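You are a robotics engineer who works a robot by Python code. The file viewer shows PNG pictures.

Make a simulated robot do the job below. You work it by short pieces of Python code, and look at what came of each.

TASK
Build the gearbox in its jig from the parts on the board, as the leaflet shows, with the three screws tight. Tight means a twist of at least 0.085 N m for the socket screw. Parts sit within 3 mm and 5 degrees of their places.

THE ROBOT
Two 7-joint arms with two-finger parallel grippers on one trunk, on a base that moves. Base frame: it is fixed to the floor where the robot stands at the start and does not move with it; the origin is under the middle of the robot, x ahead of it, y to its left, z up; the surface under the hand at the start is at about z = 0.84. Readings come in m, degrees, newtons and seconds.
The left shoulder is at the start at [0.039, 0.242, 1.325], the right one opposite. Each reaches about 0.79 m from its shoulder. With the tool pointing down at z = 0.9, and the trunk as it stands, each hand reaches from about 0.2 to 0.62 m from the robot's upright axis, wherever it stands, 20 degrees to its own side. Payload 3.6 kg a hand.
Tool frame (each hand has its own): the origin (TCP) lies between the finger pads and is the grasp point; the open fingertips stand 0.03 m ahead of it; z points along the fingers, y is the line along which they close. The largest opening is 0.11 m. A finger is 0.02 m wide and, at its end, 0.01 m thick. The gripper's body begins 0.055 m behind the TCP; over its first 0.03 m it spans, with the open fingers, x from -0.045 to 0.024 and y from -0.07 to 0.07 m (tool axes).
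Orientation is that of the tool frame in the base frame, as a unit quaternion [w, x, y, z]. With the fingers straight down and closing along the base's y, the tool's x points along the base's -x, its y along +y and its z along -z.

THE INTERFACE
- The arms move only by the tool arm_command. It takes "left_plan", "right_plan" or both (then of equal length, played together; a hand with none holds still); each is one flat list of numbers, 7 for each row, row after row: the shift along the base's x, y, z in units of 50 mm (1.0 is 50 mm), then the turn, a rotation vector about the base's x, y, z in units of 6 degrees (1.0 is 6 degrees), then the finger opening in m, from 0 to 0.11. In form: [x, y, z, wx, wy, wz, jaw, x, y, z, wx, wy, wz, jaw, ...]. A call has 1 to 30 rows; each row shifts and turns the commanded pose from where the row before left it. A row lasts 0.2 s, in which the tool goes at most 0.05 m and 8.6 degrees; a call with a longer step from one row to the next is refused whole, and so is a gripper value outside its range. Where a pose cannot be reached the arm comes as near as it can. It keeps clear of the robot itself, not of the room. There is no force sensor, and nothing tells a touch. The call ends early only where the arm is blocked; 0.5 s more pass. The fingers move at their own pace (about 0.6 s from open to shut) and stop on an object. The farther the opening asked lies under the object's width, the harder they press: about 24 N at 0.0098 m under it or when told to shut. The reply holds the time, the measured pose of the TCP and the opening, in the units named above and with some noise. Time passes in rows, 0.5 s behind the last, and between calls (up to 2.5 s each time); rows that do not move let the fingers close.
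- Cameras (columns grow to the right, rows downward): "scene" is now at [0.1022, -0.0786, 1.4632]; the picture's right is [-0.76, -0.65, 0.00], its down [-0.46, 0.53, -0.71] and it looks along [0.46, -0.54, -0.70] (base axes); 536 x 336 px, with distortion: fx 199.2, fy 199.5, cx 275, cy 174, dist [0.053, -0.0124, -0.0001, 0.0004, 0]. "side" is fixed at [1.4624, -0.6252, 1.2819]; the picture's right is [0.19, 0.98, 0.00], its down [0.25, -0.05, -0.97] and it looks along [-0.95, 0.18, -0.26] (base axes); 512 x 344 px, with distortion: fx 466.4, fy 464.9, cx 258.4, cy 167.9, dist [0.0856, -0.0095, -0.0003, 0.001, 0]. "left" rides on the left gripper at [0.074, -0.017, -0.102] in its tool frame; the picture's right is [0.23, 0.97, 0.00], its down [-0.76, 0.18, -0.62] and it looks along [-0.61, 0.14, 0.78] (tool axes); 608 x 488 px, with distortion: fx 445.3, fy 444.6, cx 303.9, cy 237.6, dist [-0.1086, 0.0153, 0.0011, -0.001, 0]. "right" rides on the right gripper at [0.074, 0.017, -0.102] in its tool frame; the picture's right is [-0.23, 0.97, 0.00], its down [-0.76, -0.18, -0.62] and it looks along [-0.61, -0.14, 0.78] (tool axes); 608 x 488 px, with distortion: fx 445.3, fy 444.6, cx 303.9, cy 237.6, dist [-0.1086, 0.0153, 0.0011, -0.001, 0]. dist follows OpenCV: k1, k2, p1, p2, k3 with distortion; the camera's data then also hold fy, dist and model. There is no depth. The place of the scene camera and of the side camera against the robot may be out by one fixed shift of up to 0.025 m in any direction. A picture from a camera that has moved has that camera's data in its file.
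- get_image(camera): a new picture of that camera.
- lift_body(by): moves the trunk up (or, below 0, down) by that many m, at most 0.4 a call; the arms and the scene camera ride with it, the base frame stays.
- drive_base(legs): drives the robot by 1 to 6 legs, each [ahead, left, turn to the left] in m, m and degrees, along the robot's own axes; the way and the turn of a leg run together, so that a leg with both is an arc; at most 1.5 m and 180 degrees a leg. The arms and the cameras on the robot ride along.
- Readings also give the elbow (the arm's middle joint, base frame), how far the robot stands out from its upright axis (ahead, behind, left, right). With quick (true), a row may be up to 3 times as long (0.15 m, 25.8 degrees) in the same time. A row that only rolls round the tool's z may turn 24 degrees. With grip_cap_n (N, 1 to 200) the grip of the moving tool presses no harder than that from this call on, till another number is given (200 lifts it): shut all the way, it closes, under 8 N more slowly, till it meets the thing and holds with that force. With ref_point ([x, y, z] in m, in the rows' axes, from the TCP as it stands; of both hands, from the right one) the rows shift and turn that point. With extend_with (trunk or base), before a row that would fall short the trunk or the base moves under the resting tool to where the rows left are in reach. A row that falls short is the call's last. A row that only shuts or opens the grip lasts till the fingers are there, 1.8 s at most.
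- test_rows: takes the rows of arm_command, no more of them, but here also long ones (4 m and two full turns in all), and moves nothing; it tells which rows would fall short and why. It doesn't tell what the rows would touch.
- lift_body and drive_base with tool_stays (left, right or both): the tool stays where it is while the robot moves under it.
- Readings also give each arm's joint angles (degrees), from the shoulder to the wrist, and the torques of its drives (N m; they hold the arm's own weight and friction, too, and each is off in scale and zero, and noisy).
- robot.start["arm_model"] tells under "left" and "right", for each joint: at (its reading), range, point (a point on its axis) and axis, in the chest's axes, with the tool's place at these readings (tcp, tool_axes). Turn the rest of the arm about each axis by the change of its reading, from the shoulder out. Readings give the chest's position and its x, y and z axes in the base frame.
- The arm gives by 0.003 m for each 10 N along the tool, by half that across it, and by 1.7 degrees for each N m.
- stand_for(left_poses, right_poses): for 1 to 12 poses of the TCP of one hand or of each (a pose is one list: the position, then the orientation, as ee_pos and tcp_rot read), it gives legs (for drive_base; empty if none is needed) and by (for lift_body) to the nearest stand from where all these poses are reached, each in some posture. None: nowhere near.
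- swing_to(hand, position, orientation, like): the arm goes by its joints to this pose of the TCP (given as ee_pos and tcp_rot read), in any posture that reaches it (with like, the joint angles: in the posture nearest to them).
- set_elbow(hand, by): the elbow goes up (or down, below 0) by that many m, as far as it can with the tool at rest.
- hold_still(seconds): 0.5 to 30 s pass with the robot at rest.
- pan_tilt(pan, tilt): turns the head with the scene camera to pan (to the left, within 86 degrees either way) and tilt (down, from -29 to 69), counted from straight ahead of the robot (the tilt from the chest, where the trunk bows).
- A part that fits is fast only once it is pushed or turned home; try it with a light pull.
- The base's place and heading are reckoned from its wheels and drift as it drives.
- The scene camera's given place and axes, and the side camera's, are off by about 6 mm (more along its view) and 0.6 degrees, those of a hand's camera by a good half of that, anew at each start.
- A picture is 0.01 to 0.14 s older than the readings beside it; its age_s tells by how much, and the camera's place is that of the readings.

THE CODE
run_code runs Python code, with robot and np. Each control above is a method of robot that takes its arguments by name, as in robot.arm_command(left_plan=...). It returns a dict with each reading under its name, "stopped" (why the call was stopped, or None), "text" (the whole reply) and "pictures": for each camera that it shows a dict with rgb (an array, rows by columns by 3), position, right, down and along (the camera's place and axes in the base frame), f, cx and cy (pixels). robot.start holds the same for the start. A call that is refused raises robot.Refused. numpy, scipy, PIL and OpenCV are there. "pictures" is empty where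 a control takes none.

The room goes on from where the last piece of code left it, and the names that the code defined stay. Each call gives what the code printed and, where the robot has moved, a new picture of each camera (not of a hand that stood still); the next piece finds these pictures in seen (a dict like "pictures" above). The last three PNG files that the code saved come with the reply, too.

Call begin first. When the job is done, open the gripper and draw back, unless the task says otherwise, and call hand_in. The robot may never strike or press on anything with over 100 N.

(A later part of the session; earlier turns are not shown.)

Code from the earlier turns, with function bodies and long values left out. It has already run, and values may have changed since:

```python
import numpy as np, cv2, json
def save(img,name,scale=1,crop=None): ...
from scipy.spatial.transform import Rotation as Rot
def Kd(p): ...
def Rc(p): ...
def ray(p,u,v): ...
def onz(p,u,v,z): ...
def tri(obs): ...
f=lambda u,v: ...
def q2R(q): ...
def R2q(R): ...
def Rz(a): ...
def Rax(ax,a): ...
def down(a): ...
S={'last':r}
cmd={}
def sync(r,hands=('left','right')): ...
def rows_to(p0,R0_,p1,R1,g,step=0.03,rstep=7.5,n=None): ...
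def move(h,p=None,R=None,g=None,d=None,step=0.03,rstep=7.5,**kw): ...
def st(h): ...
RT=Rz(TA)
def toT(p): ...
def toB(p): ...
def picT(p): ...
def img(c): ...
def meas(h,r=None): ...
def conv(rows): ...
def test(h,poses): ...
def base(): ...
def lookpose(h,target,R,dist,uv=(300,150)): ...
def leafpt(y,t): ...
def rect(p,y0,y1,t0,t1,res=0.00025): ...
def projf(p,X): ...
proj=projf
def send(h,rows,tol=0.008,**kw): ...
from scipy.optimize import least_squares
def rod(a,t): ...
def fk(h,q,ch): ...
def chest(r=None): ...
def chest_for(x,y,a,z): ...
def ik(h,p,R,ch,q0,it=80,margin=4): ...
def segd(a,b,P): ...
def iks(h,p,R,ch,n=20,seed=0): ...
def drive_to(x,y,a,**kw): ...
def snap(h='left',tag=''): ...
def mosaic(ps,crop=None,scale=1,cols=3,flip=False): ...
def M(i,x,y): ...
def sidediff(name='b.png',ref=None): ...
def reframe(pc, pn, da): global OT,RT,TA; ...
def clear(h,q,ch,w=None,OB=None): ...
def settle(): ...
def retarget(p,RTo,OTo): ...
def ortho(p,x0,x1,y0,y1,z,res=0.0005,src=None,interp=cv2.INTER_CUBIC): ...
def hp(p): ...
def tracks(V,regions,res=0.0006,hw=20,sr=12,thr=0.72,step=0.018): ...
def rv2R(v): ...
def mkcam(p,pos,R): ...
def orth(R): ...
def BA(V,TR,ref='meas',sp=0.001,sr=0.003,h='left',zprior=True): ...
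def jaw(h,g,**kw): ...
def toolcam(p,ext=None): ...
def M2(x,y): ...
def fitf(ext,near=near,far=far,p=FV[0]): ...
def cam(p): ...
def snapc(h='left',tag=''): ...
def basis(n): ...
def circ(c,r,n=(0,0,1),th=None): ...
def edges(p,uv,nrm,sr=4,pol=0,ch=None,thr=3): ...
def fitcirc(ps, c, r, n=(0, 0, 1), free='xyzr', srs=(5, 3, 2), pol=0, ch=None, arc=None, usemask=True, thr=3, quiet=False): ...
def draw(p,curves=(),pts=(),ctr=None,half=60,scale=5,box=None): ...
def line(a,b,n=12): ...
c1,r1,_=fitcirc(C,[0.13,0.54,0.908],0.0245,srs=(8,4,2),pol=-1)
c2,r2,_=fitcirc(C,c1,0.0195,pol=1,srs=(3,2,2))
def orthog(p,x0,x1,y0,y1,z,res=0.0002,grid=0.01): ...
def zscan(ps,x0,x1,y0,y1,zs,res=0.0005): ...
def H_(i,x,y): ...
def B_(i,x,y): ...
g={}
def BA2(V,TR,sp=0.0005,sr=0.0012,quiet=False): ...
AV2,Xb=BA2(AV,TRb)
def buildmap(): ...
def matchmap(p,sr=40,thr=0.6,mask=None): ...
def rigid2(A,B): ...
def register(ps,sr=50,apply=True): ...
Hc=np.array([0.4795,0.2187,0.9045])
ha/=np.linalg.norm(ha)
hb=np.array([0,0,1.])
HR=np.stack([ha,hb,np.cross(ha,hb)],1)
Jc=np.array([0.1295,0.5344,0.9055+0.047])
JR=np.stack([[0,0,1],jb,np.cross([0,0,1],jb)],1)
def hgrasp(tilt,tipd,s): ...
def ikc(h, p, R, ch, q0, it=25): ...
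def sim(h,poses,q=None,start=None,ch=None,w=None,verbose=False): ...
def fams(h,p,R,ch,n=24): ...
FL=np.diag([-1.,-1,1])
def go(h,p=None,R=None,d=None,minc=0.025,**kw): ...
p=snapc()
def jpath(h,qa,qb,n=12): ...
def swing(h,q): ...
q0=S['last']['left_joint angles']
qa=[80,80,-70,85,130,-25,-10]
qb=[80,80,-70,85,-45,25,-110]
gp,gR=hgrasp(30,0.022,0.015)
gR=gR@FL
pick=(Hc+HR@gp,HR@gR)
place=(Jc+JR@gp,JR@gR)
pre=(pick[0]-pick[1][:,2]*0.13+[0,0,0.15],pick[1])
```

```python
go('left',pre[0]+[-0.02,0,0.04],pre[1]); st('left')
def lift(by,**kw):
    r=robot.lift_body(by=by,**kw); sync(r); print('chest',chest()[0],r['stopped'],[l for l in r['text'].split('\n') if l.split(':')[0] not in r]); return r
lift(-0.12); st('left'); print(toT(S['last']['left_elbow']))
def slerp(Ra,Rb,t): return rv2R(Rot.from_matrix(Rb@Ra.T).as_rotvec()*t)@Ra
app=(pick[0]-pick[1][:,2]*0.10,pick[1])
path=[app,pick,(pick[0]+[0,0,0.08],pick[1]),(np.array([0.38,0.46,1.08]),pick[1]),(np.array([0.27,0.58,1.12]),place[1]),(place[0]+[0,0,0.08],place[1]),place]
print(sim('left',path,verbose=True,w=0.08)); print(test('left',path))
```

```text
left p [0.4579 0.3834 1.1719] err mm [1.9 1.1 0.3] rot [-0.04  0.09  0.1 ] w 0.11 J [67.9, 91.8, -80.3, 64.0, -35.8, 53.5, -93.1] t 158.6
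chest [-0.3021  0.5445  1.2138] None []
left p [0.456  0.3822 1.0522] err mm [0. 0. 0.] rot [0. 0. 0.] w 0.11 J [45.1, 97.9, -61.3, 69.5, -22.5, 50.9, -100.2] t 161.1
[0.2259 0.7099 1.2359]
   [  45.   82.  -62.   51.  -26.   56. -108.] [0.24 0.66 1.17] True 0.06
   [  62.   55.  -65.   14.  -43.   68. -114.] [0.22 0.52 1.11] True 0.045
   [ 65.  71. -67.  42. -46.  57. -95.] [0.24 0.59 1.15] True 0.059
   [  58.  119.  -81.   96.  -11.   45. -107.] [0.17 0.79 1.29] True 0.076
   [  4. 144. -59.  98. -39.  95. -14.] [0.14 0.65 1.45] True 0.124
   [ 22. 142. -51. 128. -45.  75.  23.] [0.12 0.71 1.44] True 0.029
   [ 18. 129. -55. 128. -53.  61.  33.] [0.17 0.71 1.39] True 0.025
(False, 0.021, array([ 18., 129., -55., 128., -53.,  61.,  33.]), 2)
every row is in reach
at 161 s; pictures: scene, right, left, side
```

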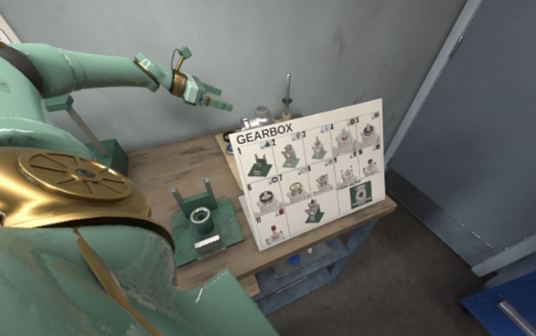

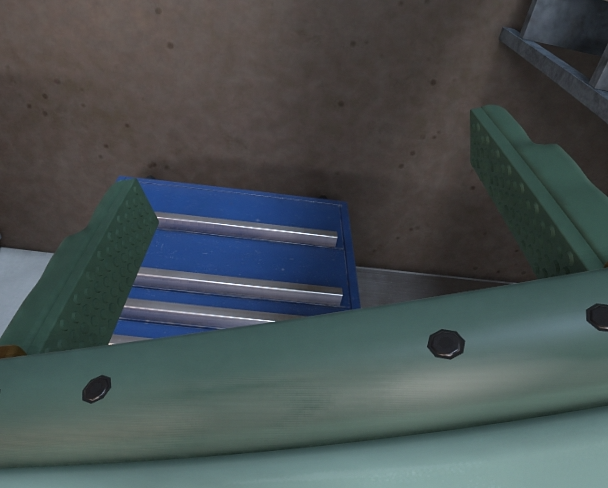

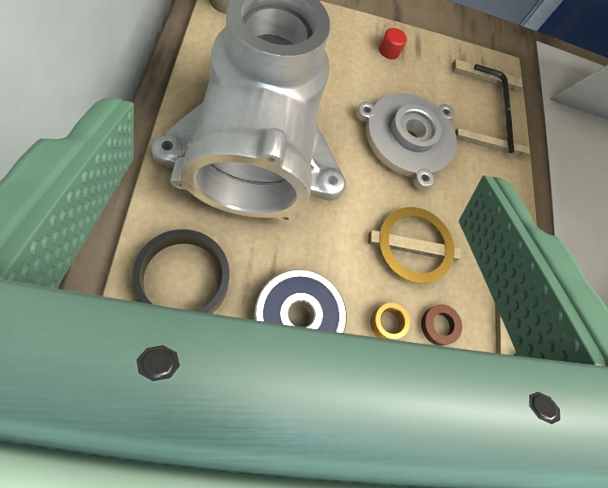

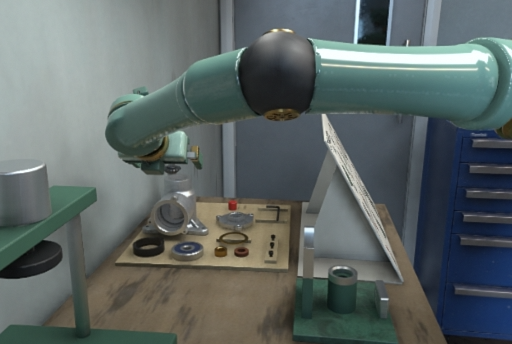

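```python
p1=snapc()
lift(-0.03)
go('left',app[0]+[0,0,0.03],app[1]); settle(); p2=snapc(); st('left')
go('left',*app); settle(); p3=snapc(); st('left')
register([p1,p2,p3],sr=12)
EARS=[HR.T@(g[k]-np.array([0.4771,0.3047,0.9051])) for k in('e1','e2','e3')]; EANG=[np.degrees(np.arctan2(e[2],e[1])) for e in EARS]; print(EANG)
def hmodel(c,R):
    a,b=R[:,0],R[:,1]
    L=[circ(c+b*0.0645,0.0306,b),circ(c+b*0.0645,0.0225,b),circ(c+a*0.0853,0.0327,a),circ(c+a*0.0853,0.0415,a),circ(c-a*0.047,0.016,a)]
    L.append(np.vstack([circ(c+R@[0.0853,0.0443*np.cos(t),0.0443*np.sin(t)],0.002,a)[::9] for t in np.radians(EANG)]))
    return L
save(mosaic([draw(p,hmodel(Hc,HR)+[line(Hc+HR@[0,0,s_*0.039],Hc+HR@[0.07,0,s_*0.039]) for s_ in(-1,1)],box=(100,0,500,300),scale=2) for p in (p1,p3,AV2[1],AV2[2])],cols=2),'a.png')
print(sim('left',path[1:],verbose=True,w=0.08)); print(test('left',path))
```

```text
chest [-0.2982  0.5363  1.1862] None []
left p [0.4757 0.3558 0.9971] err mm [-0.9 -0.5  0.5] rot [-0.19 -0.   -0.26] w 0.11 J [39.8, 89.5, -50.4, 59.1, -30.6, 55.6, -100.4] t 163.5
left p [0.4763 0.3553 0.9671] err mm [-0.3 -1.   0.5] rot [-0.18 -0.1  -0.2 ] w 0.11 J [37.8, 86.8, -51.4, 56.7, -27.1, 54.9, -104.9] t 164.7
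reg 71 / 87 shift [-0.3 -0.7] yaw -0.44 rms 0.74
frame -103.05561982930085 [ 0.3847 -0.1209  0.    ] base (array([-0.3179,  0.5803]), np.float64(-70.54))
reg 71 / 80 shift [-0. -0.] yaw -0.01 rms 0.76
frame -103.06274394329162 [ 0.3848 -0.1208  0.    ] base (array([-0.3179,  0.5802]), np.float64(-70.54))
[np.float64(-135.22040275873957), np.float64(104.7907952455967), np.float64(-14.665233545083856)]
   [  55.   65.  -53.   35.  -49.   59. -102.] [0.23 0.57 1.09] True 0.058
   [ 61.  74. -55.  48. -55.  58. -88.] [0.24 0.6  1.13] True 0.059
   [  56.  123.  -76.   97.  -10.   48. -106.] [0.16 0.78 1.29] True 0.076
   [ 14. 144. -58.  97. -48. 103. -13.] [0.13 0.67 1.42] True 0.124
   [ 34. 141. -51. 128. -54.  86.  26.] [0.11 0.74 1.4 ] True 0.029
   [ 34. 130. -59. 130. -62.  73.  35.] [0.15 0.74 1.35] True 0.025
(False, 0.021, array([ 34., 130., -59., 130., -62.,  73.,  35.]), 2)
every row is in reach
at 165 s; pictures: scene, right, left, side, a.png
```

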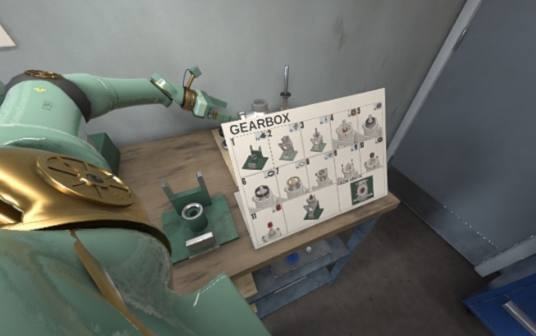

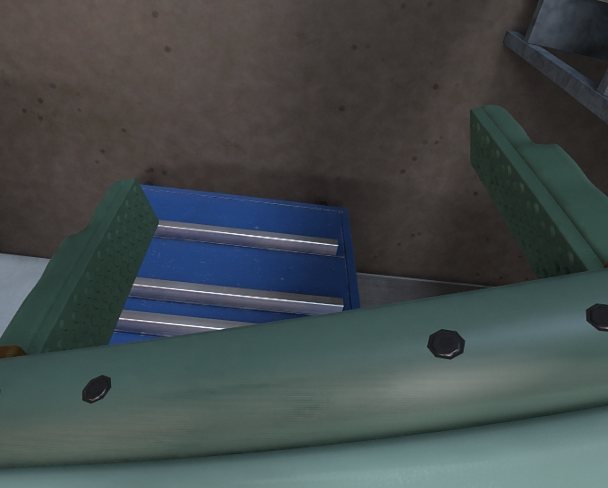

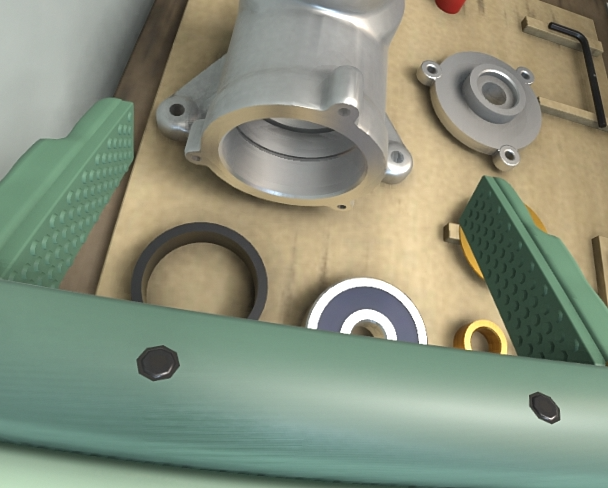

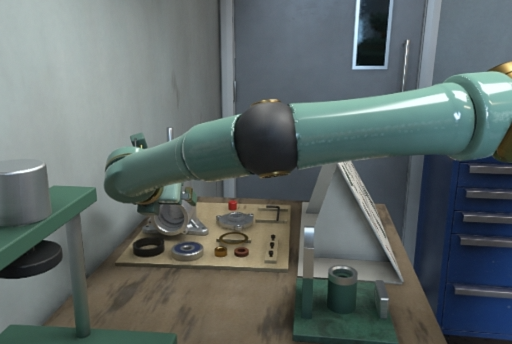

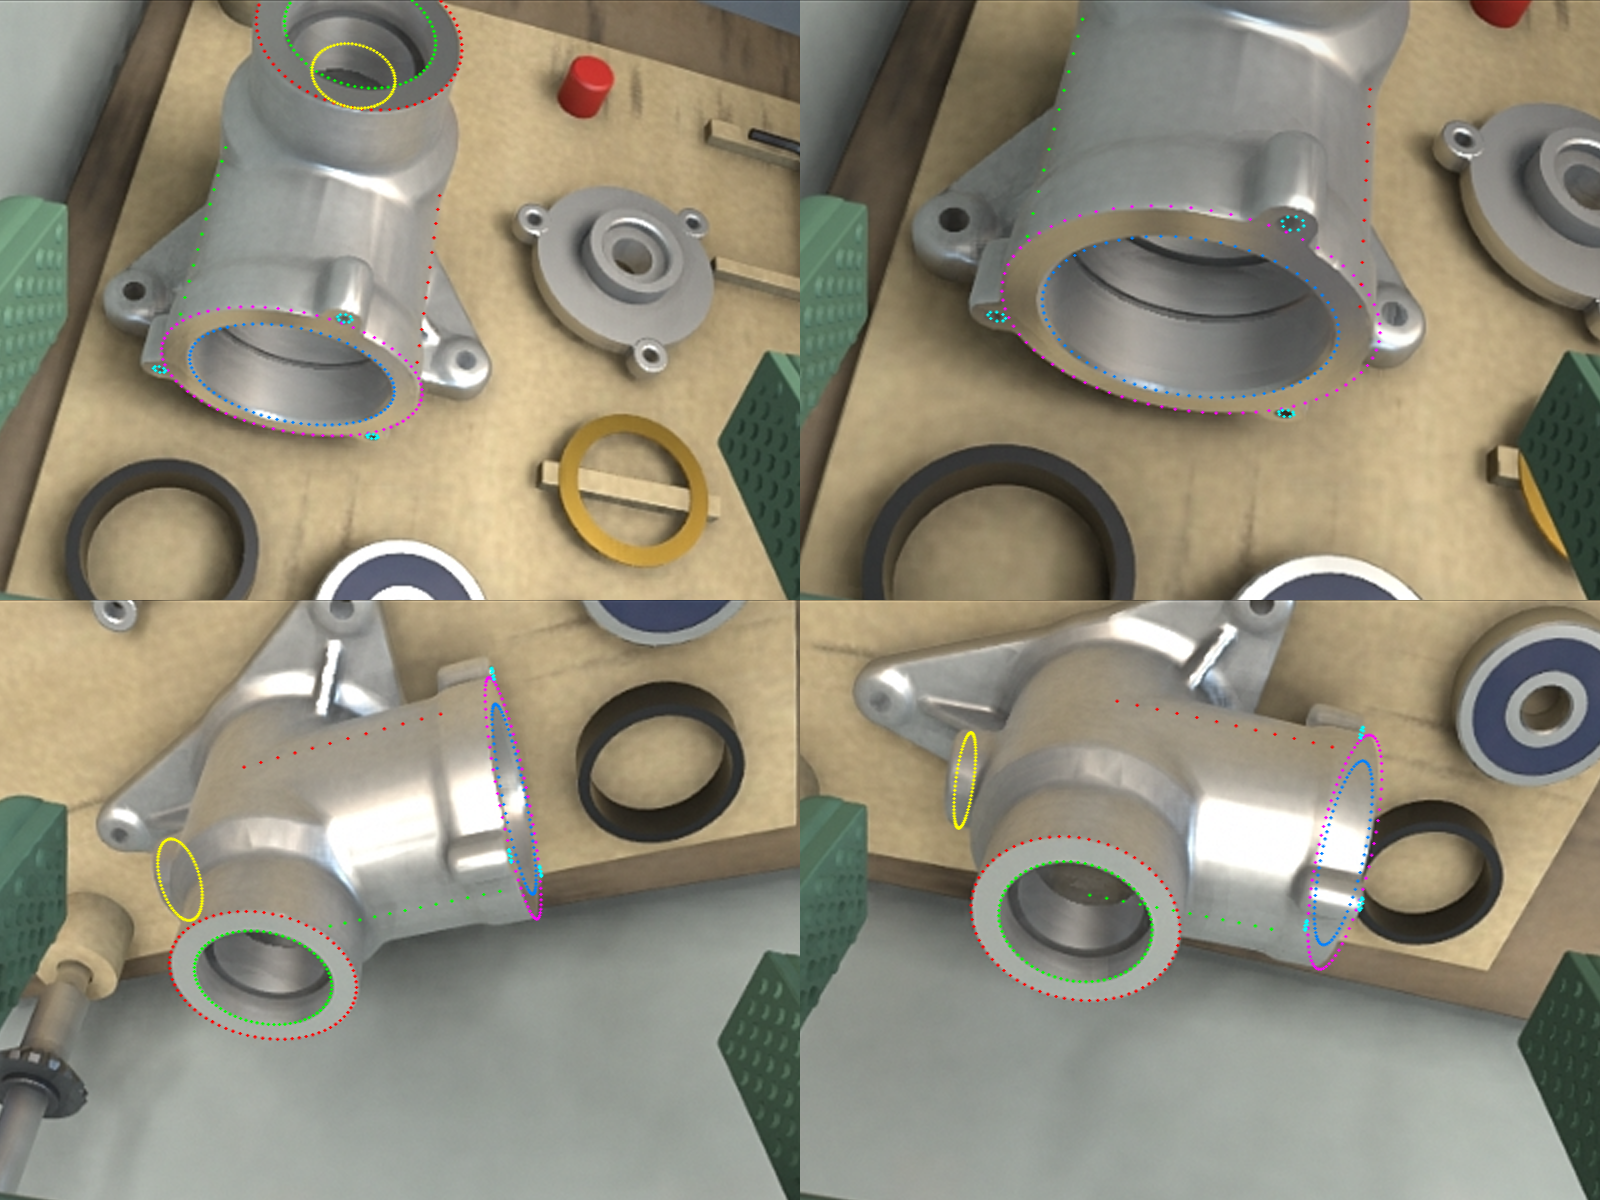

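```python
go('left',[0.40,0.46,1.08],pick[1]); st('left')
go('left',[0.27,0.58,1.12],place[1]); st('left'); print(toT(S['last']['left_elbow']))
DV=[]
for d in ([0.03,0.03,0.10],[0.0,0.01,0.08],[0.0,0.0,0.04]):
    go('left',place[0]+d,place[1],minc=0.015); settle(); DV.append(snapc()); st('left')
for p in DV: register([p],sr=12,apply=False)
save(mosaic([draw(p,[circ(c1,r1),circ(c2,r2)],box=(0,0,608,340),scale=1.3) for p in DV],cols=2),'a.png')
```

```text
left p [0.3995 0.4581 1.0796] err mm [-0.5 -1.9 -0.4] rot [0.14 0.24 0.07] w 0.11 J [42.2, 122.0, -70.9, 90.8, 1.5, 52.8, -116.9] t 166.4
left p [0.2689 0.5774 1.1203] err mm [-1.1 -2.6  0.3] rot [-0.2   0.21  0.13] w 0.11 J [12.7, 144.0, -58.2, 96.2, -47.5, 103.2, -14.0] t 170.1
[0.1261 0.6642 1.4186]
left p [0.1716 0.5629 1.1067] err mm [-0.  -1.3  3.2] rot [-0.17  0.29 -0.04] w 0.11 J [39.6, 142.2, -54.8, 121.0, -60.6, 98.6, 16.0] t 172.0
left p [0.1419 0.5439 1.084 ] err mm [ 0.3 -0.3  0.5] rot [-0.17  0.29 -0.04] w 0.11 J [47.2, 136.0, -54.3, 128.0, -65.1, 95.7, 29.9] t 174.1
left p [0.1423 0.5331 1.0419] err mm [ 0.7 -1.1 -1.6] rot [-0.01  0.31 -0.08] w 0.11 J [45.5, 130.7, -58.1, 129.0, -66.8, 87.3, 35.1] t 175.4
Traceback (most recent call last):
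  File "code48", line 7, in <module>
    for p in DV: register([p],sr=12,apply=False)
                 ~~~~~~~~^^^^^^^^^^^^^^^^^^^^^^^
  File "code39", line 45, in register
    k=rng.choice(len(m),2,replace=False); R,t,th=rigid2(A[k],B[k]); inl=np.linalg.norm(A@R.T+t-B,axis=1)<0.0015
ValueError: a must be a positive integer unless no samples are taken
at 175 s; pictures: scene, left, side
```

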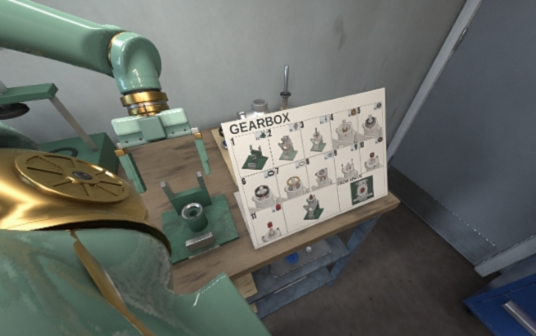

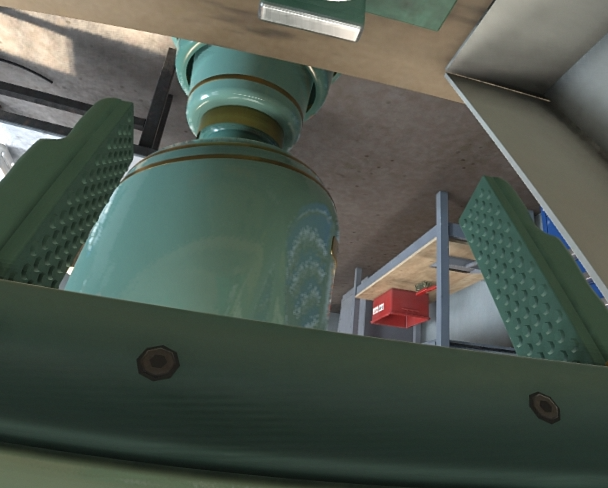

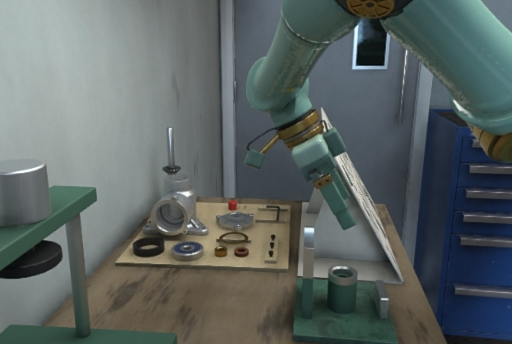

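```python
DV=[]
for tl,d in ((15,[0.2,0.55,1.07]),(0,[0.17,0.56,1.08]),(-10,[0.15,0.57,1.09])):
    R=Rax([0,1,0],tl)@down(180)
    go('left',d,R,minc=0.015); settle(); DV.append(snapc()); st('left')
for p in DV: register([p],sr=12,apply=False)
fitcirc(DV,c1,r1,pol=-1)
for p in DV: fitcirc([p],c1,r1,free='xy',pol=-1)
save(mosaic([draw(p,[circ(c1,r1),circ(c2,r2)],box=(0,0,608,340),scale=1.3) for p in DV],cols=2),'a.png')
```

```text
left p [0.1993 0.5492 1.0697] err mm [-0.7 -0.8 -0.3] rot [-0.17  0.36 -0.35] w 0.11 J [45.9, 137.1, -54.7, 125.3, -73.0, 86.8, 33.4] t 177.4
left p [0.1709 0.5589 1.0796] err mm [ 0.9 -1.1 -0.4] rot [ 0.03  0.41 -0.01] w 0.11 J [56.9, 143.3, -52.6, 141.0, -86.1, 84.3, 49.7] t 178.9
NOT GOING [0.15 0.57 1.09] (False, 0.07, array([ 68., 145., -50., 142., -96.,  92.,  56.]), 2) left hand would fall short: row 1 (row 1: joint 4 at its end (1 is at the shoulder); short by 0.018 m and 7.0 degrees; the last pose is in reach with the trunk moved by -0.1 m; with extend_with the robot looks for a place from which the rows are in reach)
Traceback (most recent call last):
  File "code49", line 5, in <module>
    go('left',d,R,minc=0.015); settle(); DV.append(snapc()); st('left')
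    ~~^^^^^^^^^^^^^^^^^^^^^^^
  File "code43", line 8, in go
    print('NOT GOING',p,o,t); raise RuntimeError('plan')
                              ^^^^^^^^^^^^^^^^^^^^^^^^^^
RuntimeError: plan
at 179 s; pictures: scene, left, side
```

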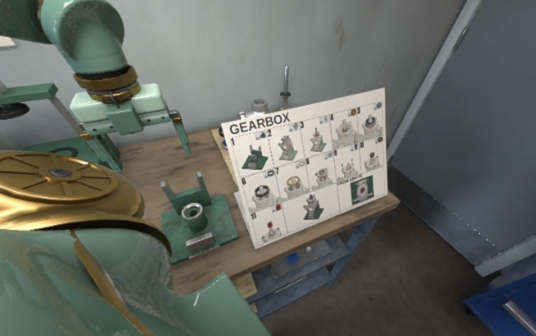

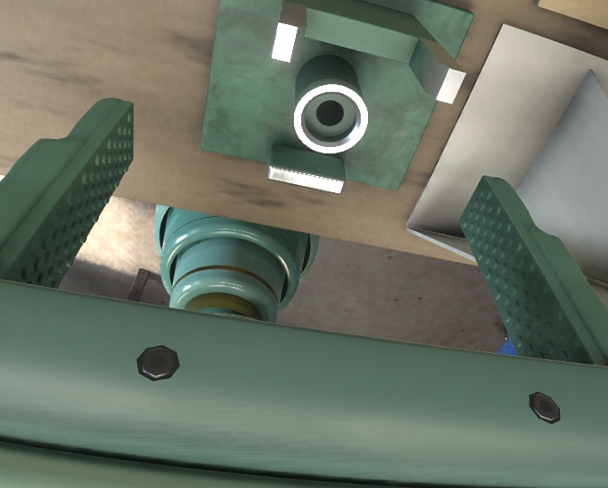

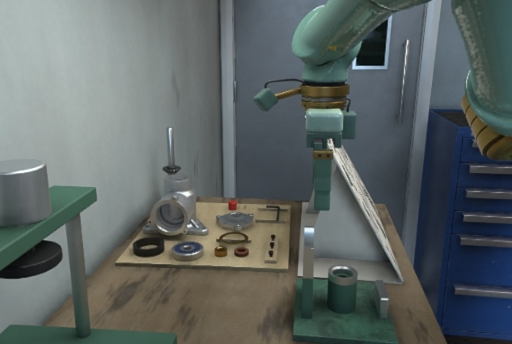

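```python
go('left',[0.22,0.58,1.08],down(-135)); settle(); DV.append(snapc()); st('left')
go('left',[0.22,0.60,1.06],Rax([0,1,0],12)@down(-90)); settle(); DV.append(snapc()); st('left')
for p in DV: register([p],sr=12,apply=False)
fitcirc(DV,c1,r1,pol=-1)
for p in DV: fitcirc([p],c1,r1,free='xy',pol=-1)
```

```text
left p [0.2209 0.5773 1.0795] err mm [ 0.9 -2.7 -0.5] rot [-0.16  0.28 -0.19] w 0.11 J [66.3, 138.0, -59.3, 131.2, -96.0, 96.1, 83.8] t 181.1
left p [0.2193 0.5979 1.0592] err mm [-0.7 -2.1 -0.8] rot [0.01 0.02 0.01] w 0.11 J [66.1, 136.4, -67.0, 124.4, -91.1, 99.5, 118.3] t 183.4
reg 74 / 74 shift [0.3 0. ] yaw -0.06 rms 0.49
reg 96 / 99 shift [-0.2  0.2] yaw 0.04 rms 0.46
reg 162 / 166 shift [-1.3  0.2] yaw -0.03 rms 0.32
reg 178 / 183 shift [-0.9 -0.1] yaw 0.09 rms 0.38
c [129.48 534.68 915.44] r 23.20 n  med 0.34 inl 200/288
c [129.98 534.78 915.85] r 23.14 n  med 0.06 inl 72/72
c [129.84 534.85 915.85] r 23.14 n  med 0.09 inl 72/72
c [128.71 534.79 915.85] r 23.14 n  med 0.05 inl 72/72
c [128.82 534.29 915.85] r 23.14 n  med 0.12 inl 72/72
at 183 s; pictures: scene, left, side
```

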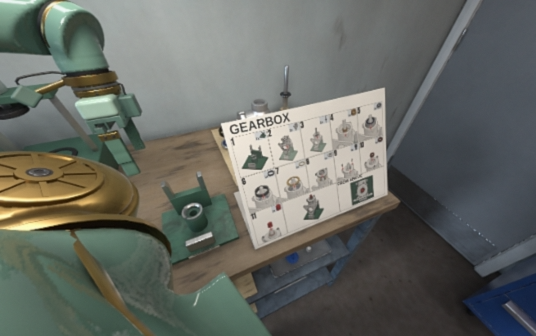

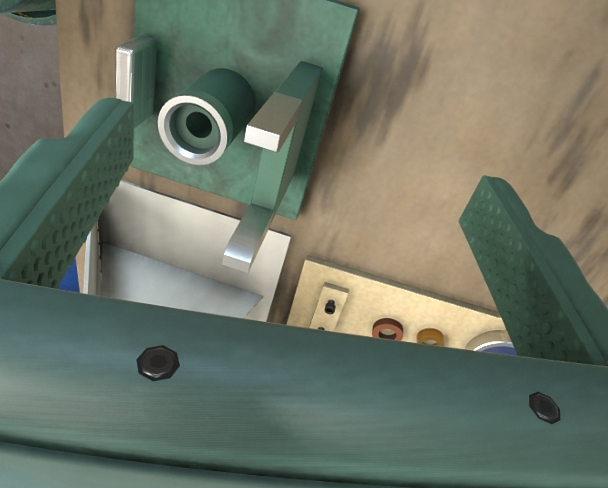

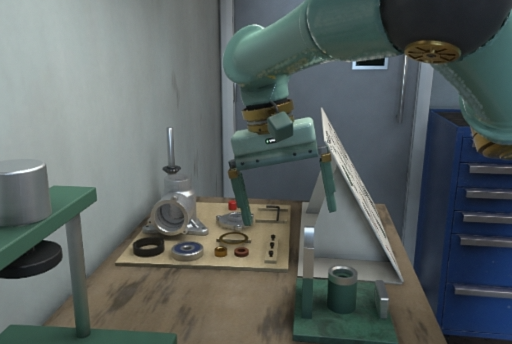

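```python
go('left',[0.27,0.58,1.12],place[1]); go('left',[0.40,0.46,1.08],pick[1]); go('left',app[0]+[0,0,0.03],app[1]); go('left',*app); st('left')
go('left',pick[0]-pick[1][:,2]*0.04,pick[1],step=0.015); settle(); p4=snapc(); st('left')
save(draw(p4,hmodel(Hc,HR),box=(0,0,608,360),scale=2),'a.png')
```

```text
left p [0.4769 0.3561 0.9659] err mm [ 0.3 -0.1 -0.7] rot [ 0.19 -0.19 -0.21] w 0.11 J [105.4, 85.9, -126.9, 55.5, -15.7, 55.0, -110.9] t 192.6
left p [0.4776 0.3023 0.9366] err mm [-0.1 -2.  -0. ] rot [ 0.2  -0.23 -0.06] w 0.11 J [94.6, 75.3, -124.5, 47.0, -3.1, 54.1, -115.6] t 194.9
at 195 s; pictures: scene, left, side, a.png
```

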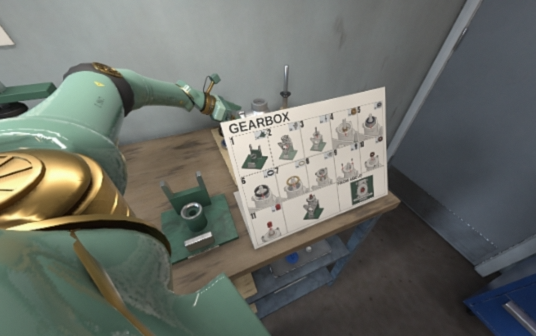

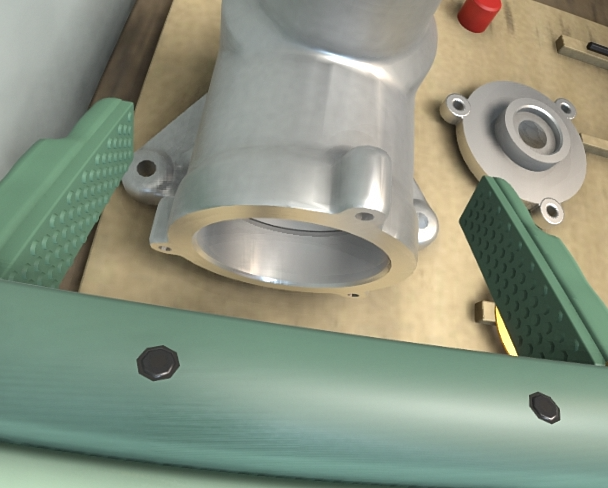

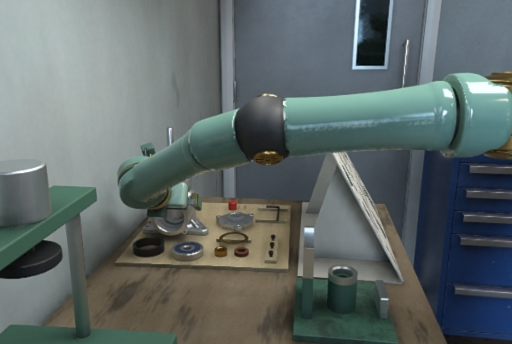

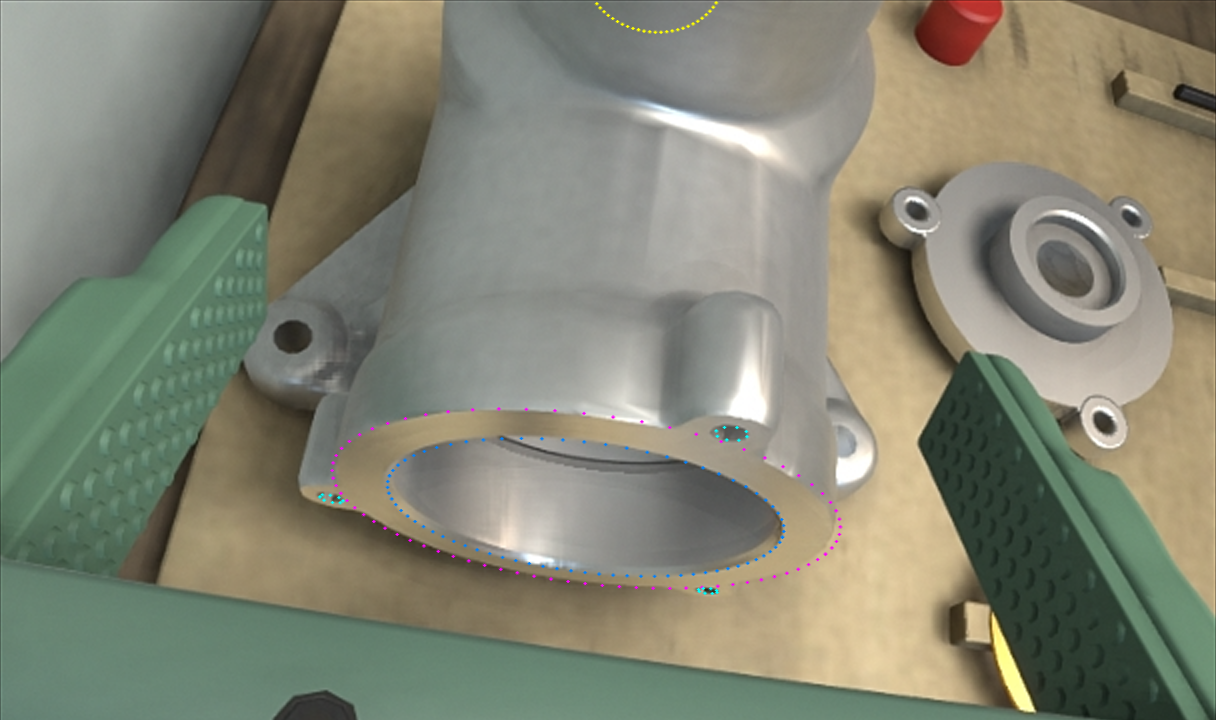

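```python
def silh(p,A,B,r):
    ax=(B-A)/np.linalg.norm(B-A); v=p['position']-A; v=v-ax*(v@ax); d=np.linalg.norm(v); v/=d; w=np.cross(ax,v); ca=r/d; sa=np.sqrt(1-ca*ca)
    return [line(A+r*(ca*v+s_*sa*w),B+r*(ca*v+s_*sa*w)) for s_ in(1,-1)]
def silh_r(p,A,B,r,sr=4,pol=0):
    out=[]
    for k,L in enumerate(silh(p,A,B,r)):
        uv=proj(p,L); uv2=proj(p,silh(p,A,B,r+0.001)[k]); t=uv[-1]-uv[0]; n=np.array([t[1],-t[0]])/np.linalg.norm(t); s_=((uv2-uv)@n); n=n*np.sign(s_[0]); s_=np.abs(s_)
        e,ok=edges(p,uv,np.tile(n,(len(uv),1)),sr,pol); out.append(np.median((((e-uv)@n)/s_)[ok])*0.001+r if ok.sum()>3 else np.nan)
    return np.array(out)
for p in(p1,p3,p4,AV2[1],AV2[2]):
    print(silh_r(p,Hc+ha*0.045,Hc+ha*0.062,0.039)*1000,silh_r(p,Hc+ha*0.075,Hc+ha*0.083,0.041)*1000,silh_r(p,Hc+hb*0.0,Hc+hb*0.02,0.039)*1000)
```

```text
[38.7933 38.5829] [41.7829 40.5508] [39.3773 38.9902]
[38.837  38.4059] [40.8421 41.6071] [39.335  40.1875]
[39.5105 38.9942] [41.6511 40.7416] [39.875 39.656]
[38.9418 39.8599] [41.104  42.2466] [39.3686 39.3138]
[39.0222 39.8124] [41.0671 41.4385] [39.0086     nan]
at 195 s; pictures: none, as the robot has not moved
```

```python
gp,gR=hgrasp(30,0.019,0.0135); gR=gR@FL
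pick=(Hc+HR@gp,HR@gR)
go('left',pick[0]+[0,0.001,0],pick[1],step=0.01); settle(); p5=snapc(); st('left')
jaw('left',0.088); jaw('left',0.0); settle(); st('left'); p6=snapc(); T6=S['last']['left_joint torques']
move('left',d=[0,0,0.008],step=0.002); settle(); st('left'); p7=snapc(); print(T6,S['last']['left_joint torques'])
def inhand(p,pose):  # pose given in the tool frame
    t,R=p['tool']; return t+R@pose[0],R@pose[1]
HIN=(p5['tool'][1].T@(Hc-p5['tool'][0]),p5['tool'][1].T@HR)
save(mosaic([draw(p,hmodel(*inhand(p,HIN)),box=(60,0,560,360),scale=1.6) for p in(p5,p6,p7)],cols=2),'a.png')
```

```text
left p [0.4786 0.2654 0.917 ] err mm [ 0.1 -2.   0.6] rot [ 0.2  -0.23 -0.06] w 0.11 J [86.7, 66.4, -121.6, 36.4, 2.2, 56.3, -117.2] t 196.8
left p [0.4786 0.2653 0.9167] err mm [ 0.1 -2.1  0.3] rot [ 0.2  -0.23 -0.06] w 0.0825 J [86.6, 66.4, -121.5, 36.4, 2.2, 56.2, -117.1] t 198.9
left p [0.4786 0.2663 0.922 ] err mm [ 0.1 -1.  -2.4] rot [ 0.39  0.31 -0.09] w 0.0826 J [88.0, 66.8, -122.0, 36.7, 0.6, 56.8, -115.8] t 200.5
[10.35, 2.64, 2.86, -1.67, 0.36, 0.77, 0.21] [15.94, 3.44, 7.1, -4.61, 1.75, 0.9, 0.03]
at 201 s; pictures: scene, left, side, a.png
```

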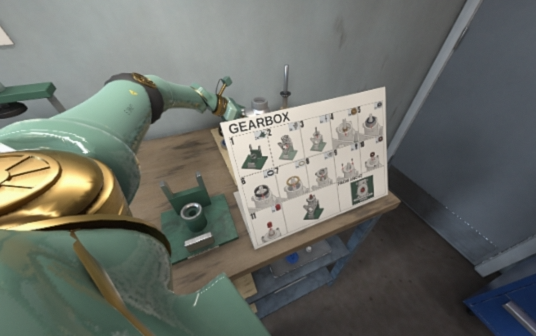

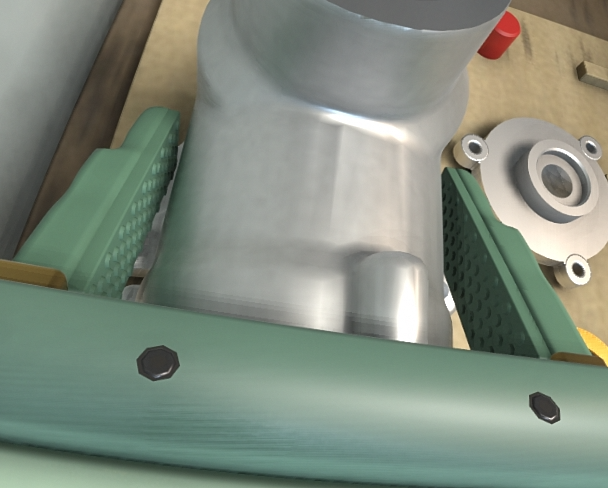

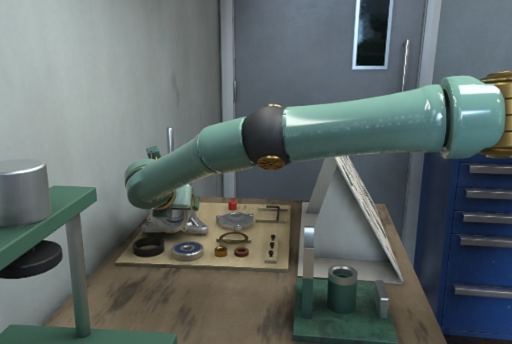

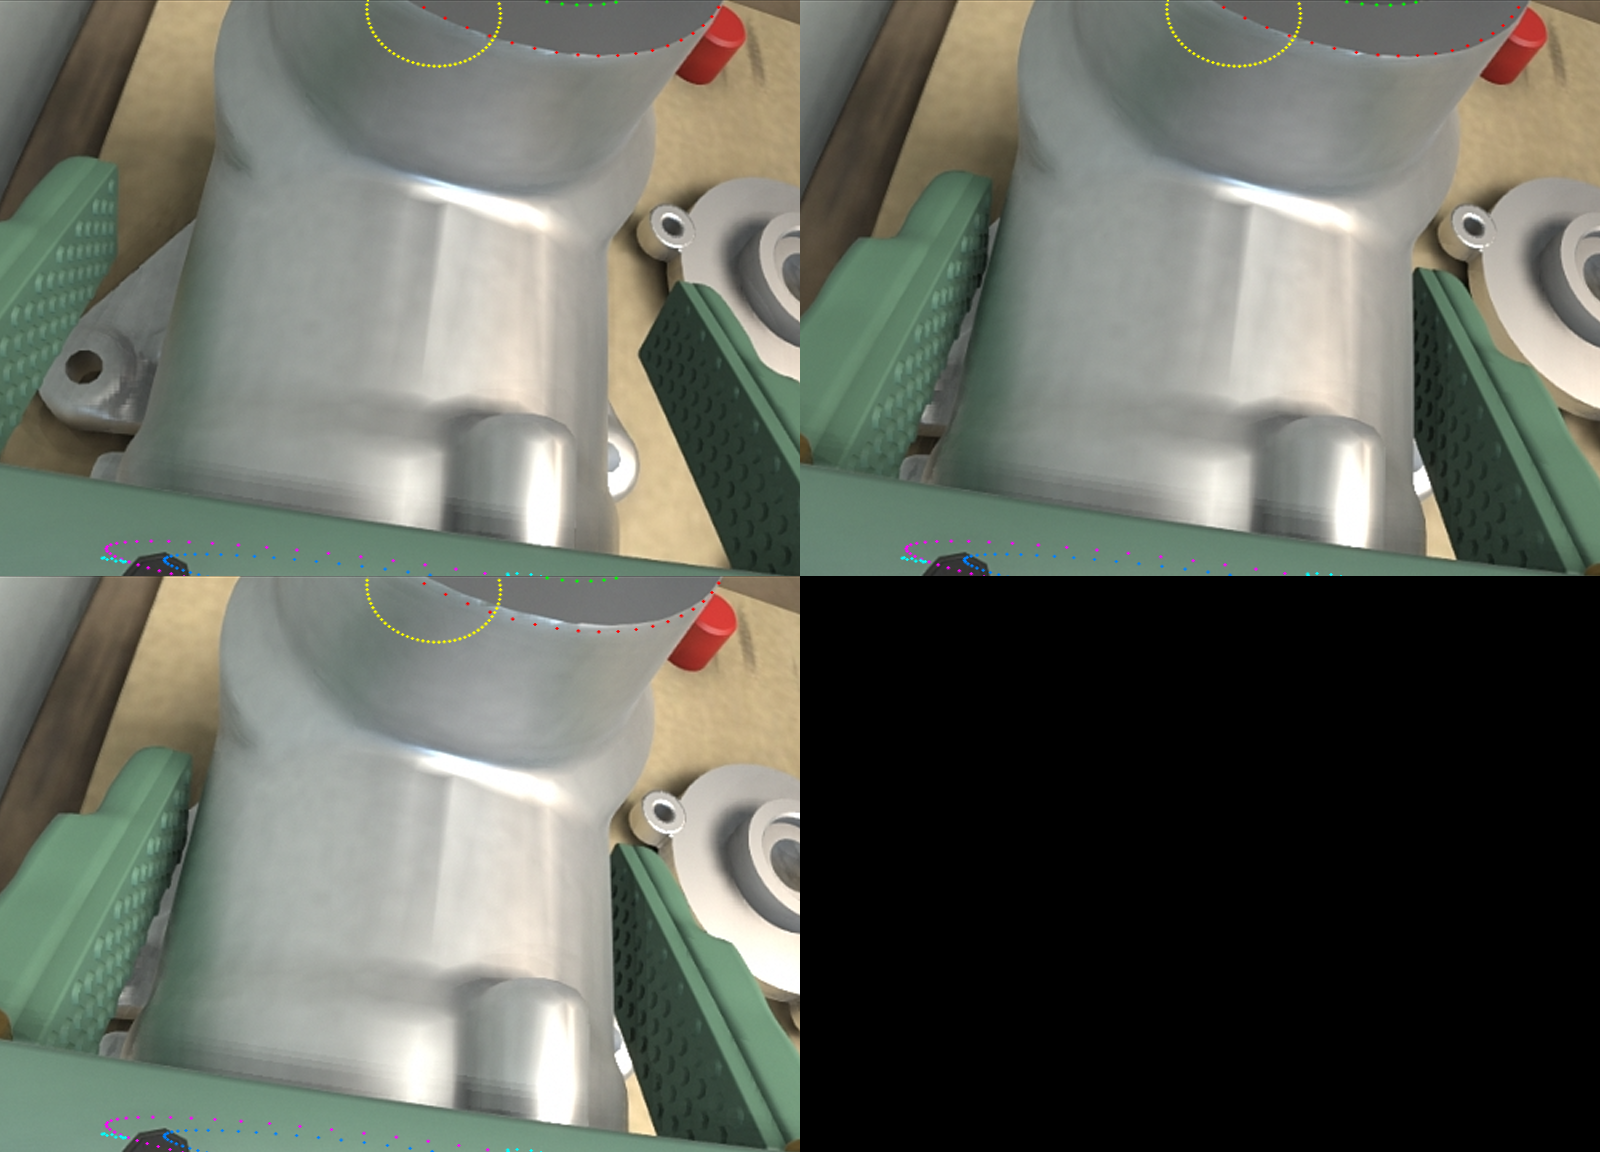

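```python
move('left',d=[0,0,0.012],step=0.003); settle(); st('left'); p8=snapc(); print(S['last']['left_joint torques'])
S['last']=robot.hold_still(seconds=2); p9=snapc(); print(S['last']['left_joint torques'])
save(mosaic([draw(p,hmodel(*inhand(p,HIN)),box=(60,0,560,360),scale=1.6) for p in(p8,p9)],cols=2),'a.png')
save(img('side')['rgb'],'b.png',6,(120,170,240,270))
```

```text
left p [0.478 0.267 0.935] err mm [-0.5 -0.3 -1.4] rot [0.31 0.16 0.13] w 0.0825 J [92.1, 69.3, -122.8, 41.1, -2.3, 54.3, -113.1] t 203.0
[15.57, 1.18, 7.55, -3.89, 1.67, 1.1, 0.05]
[15.92, 1.51, 7.62, -3.69, 1.56, 1.11, 0.05]
at 205 s; pictures: scene, left, side, a.png, b.png
```

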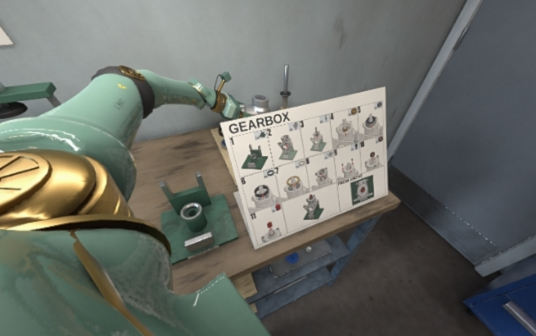

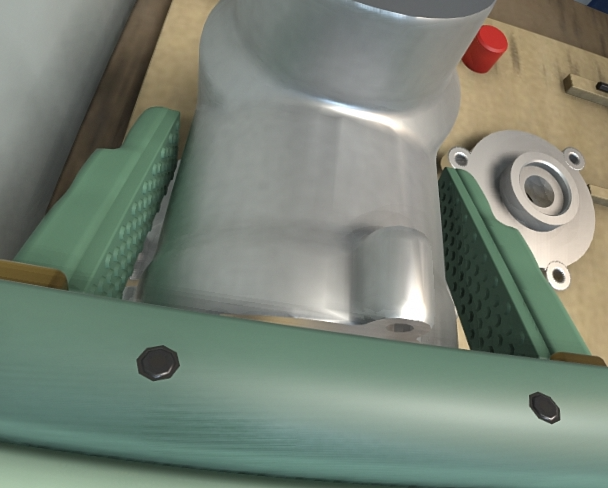

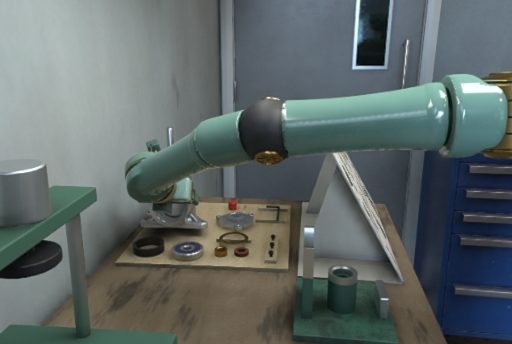

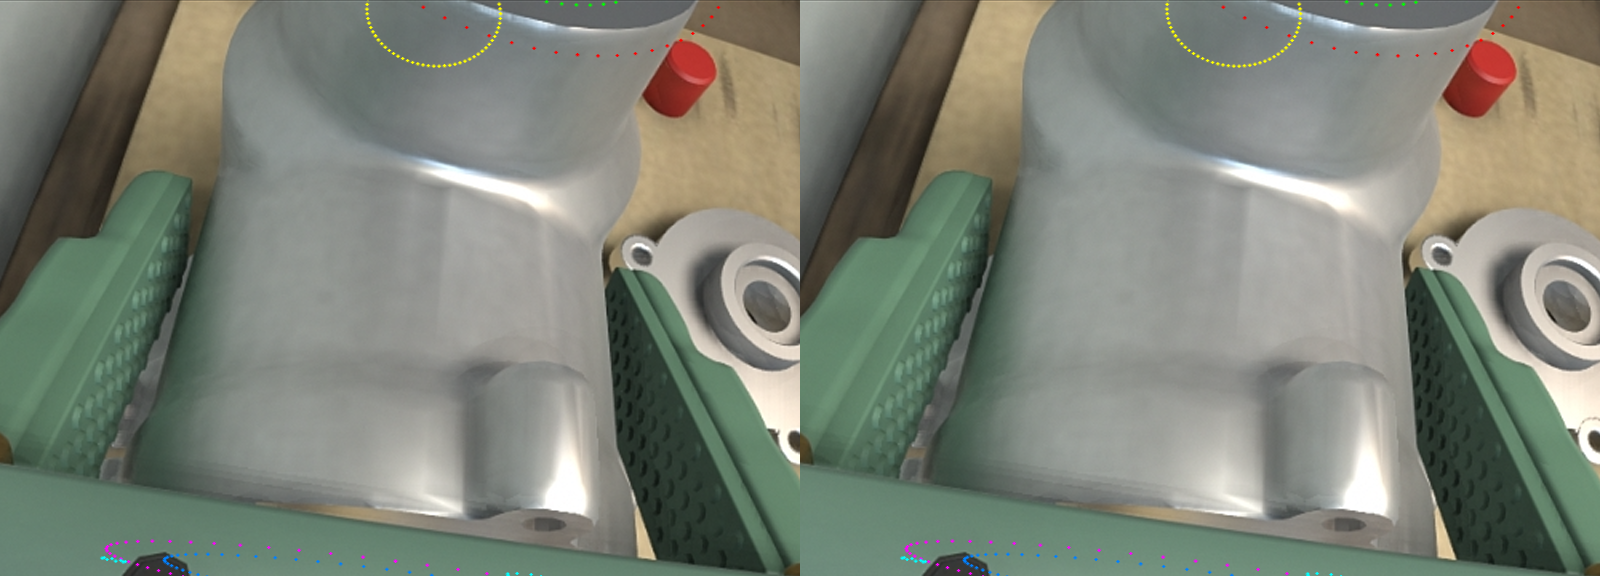

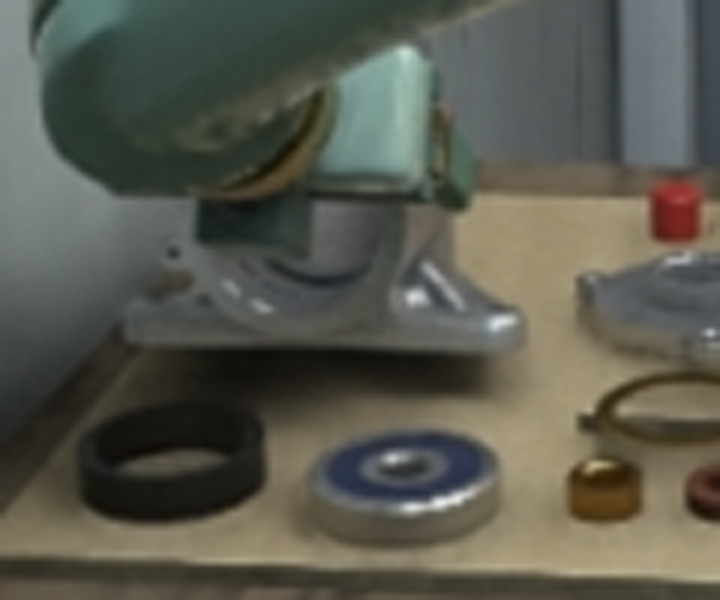

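```python
def fit_model(ps,fn,x0,scale,srs=(6,3,2),prior=None,thr=3,valid=None):
    # fn(p,x)->list of (P3 polyline points, polarity); fits x to image edges
    x=np.array(x0,float)
    for sr in srs:
        E=[]
        for p in ps:
            for ci,(P3,pol) in enumerate(fn(p,x)):
                uv=proj(p,P3); t=np.gradient(uv,axis=0); nr=np.stack([t[:,1],-t[:,0]],1); nr/=np.linalg.norm(nr,axis=1)[:,None]+1e-9
                if pol: nr*=np.sign(((uv-uv.mean(0))*nr).sum(1))[:,None]
                e,ok=edges(p,uv,nr,sr,pol,None,thr)
                if p.get('h')=='left': ok&=uv[:,1]<277+uv[:,0]*0.142
                if valid is not None: ok&=valid(p,ci,P3,uv)
                E.append((e,nr,ok))
        def f(y):
            U=[proj(p,P3) for p in ps for P3,_ in fn(p,y)]
            r_=np.concatenate([((u-e)*nr).sum(1)[ok] for u,(e,nr,ok) in zip(U,E)])
            return r_ if prior is None else np.r_[r_,(y-x0)/np.array(prior)*0.3]
        s_=least_squares(f,x,loss='cauchy',f_scale=0.6,x_scale=scale); x=s_.x
    print('fit med %.2f inl %d/%d'%(np.median(np.abs(s_.fun)),(np.abs(s_.fun)<0.8).sum(),len(s_.fun)))
    return x
def hpose(p,x,H=None):
    c,R=inhand(p,H or HIN); return c+R@x[:3],R@rv2R(x[3:6])
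t3=np.radians(EANG[2]); E3=np.array([0.0853,0.0443*np.cos(t3),0.0443*np.sin(t3)])
def f(y):
    c,R=hpose(p9,np.array([y[0],y[1],0,0,0,y[2]])); uv=proj(p9,circ(c+R[:,1]*0.0645,0.0306,R[:,1],np.linspace(0,6.28,720)))
    return np.r_[proj(p9,c+R@E3)[0]-[400.3,327.3],[np.linalg.norm(uv-q,axis=1).min() for q in([600/1.6+60,28/1.6],[690/1.6+60,5/1.6])]]
s_=least_squares(f,[-0.004,-0.003,0.1],x_scale=[.001,.001,.02]); y=s_.x; print(y[:2]*1000,np.degrees(y[2]),s_.fun)
Rr=rv2R([0,0,y[2]])[:2,:2]; print('pivot',np.linalg.solve(np.eye(2)-Rr,y[:2])*1000)
c,R=hpose(p9,np.array([y[0],y[1],0,0,0,y[2]])); print('flange tip z',(c+R@[-0.097,-0.055,0])[2])
```

```text
[ 1.7828 -5.8651] 7.901281455619272 [-0.0212  0.5857  0.1683  1.3366]
pivot [43.3542  9.9749]
flange tip z 0.8487654369105799
at 205 s; pictures: none, as the robot has not moved
```

```python
move('left',d=[0,0,-0.0205],step=0.002); settle(); st('left'); pa=snapc()
jaw('left',0.11); settle(); st('left'); pb=snapc()
go('left',pick[0]-pick[1][:,2]*0.05,pick[1],step=0.01); settle(); pc=snapc()
go('left',app[0]+[0,0,0.05],app[1]); settle(); pd=snapc(); st('left')
save(mosaic([draw(p,hmodel(Hc,HR),box=(60,0,560,360),scale=1.6) for p in(pa,pb,pc,pd)],cols=2),'a.png')
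```

```text
left p [0.4785 0.2662 0.9168] err mm [ 0.  -1.2  0.9] rot [ 0.15  0.18 -0.03] w 0.0822 J [86.4, 66.7, -120.5, 36.6, 0.9, 56.4, -116.4] t 208.0
left p [0.4781 0.266  0.9159] err mm [-0.4 -1.3 -0. ] rot [ 0.15  0.18 -0.03] w 0.1101 J [85.8, 66.4, -120.2, 36.1, 1.3, 56.5, -116.7] t 209.8
left p [0.4758 0.3543 1.0166] err mm [-0.8 -1.9 -0. ] rot [ 0.15  0.18 -0.03] w 0.1101 J [111.1, 91.0, -116.5, 60.6, -37.8, 57.3, -95.0] t 213.3
at 213 s; pictures: scene, left, side, a.png
```

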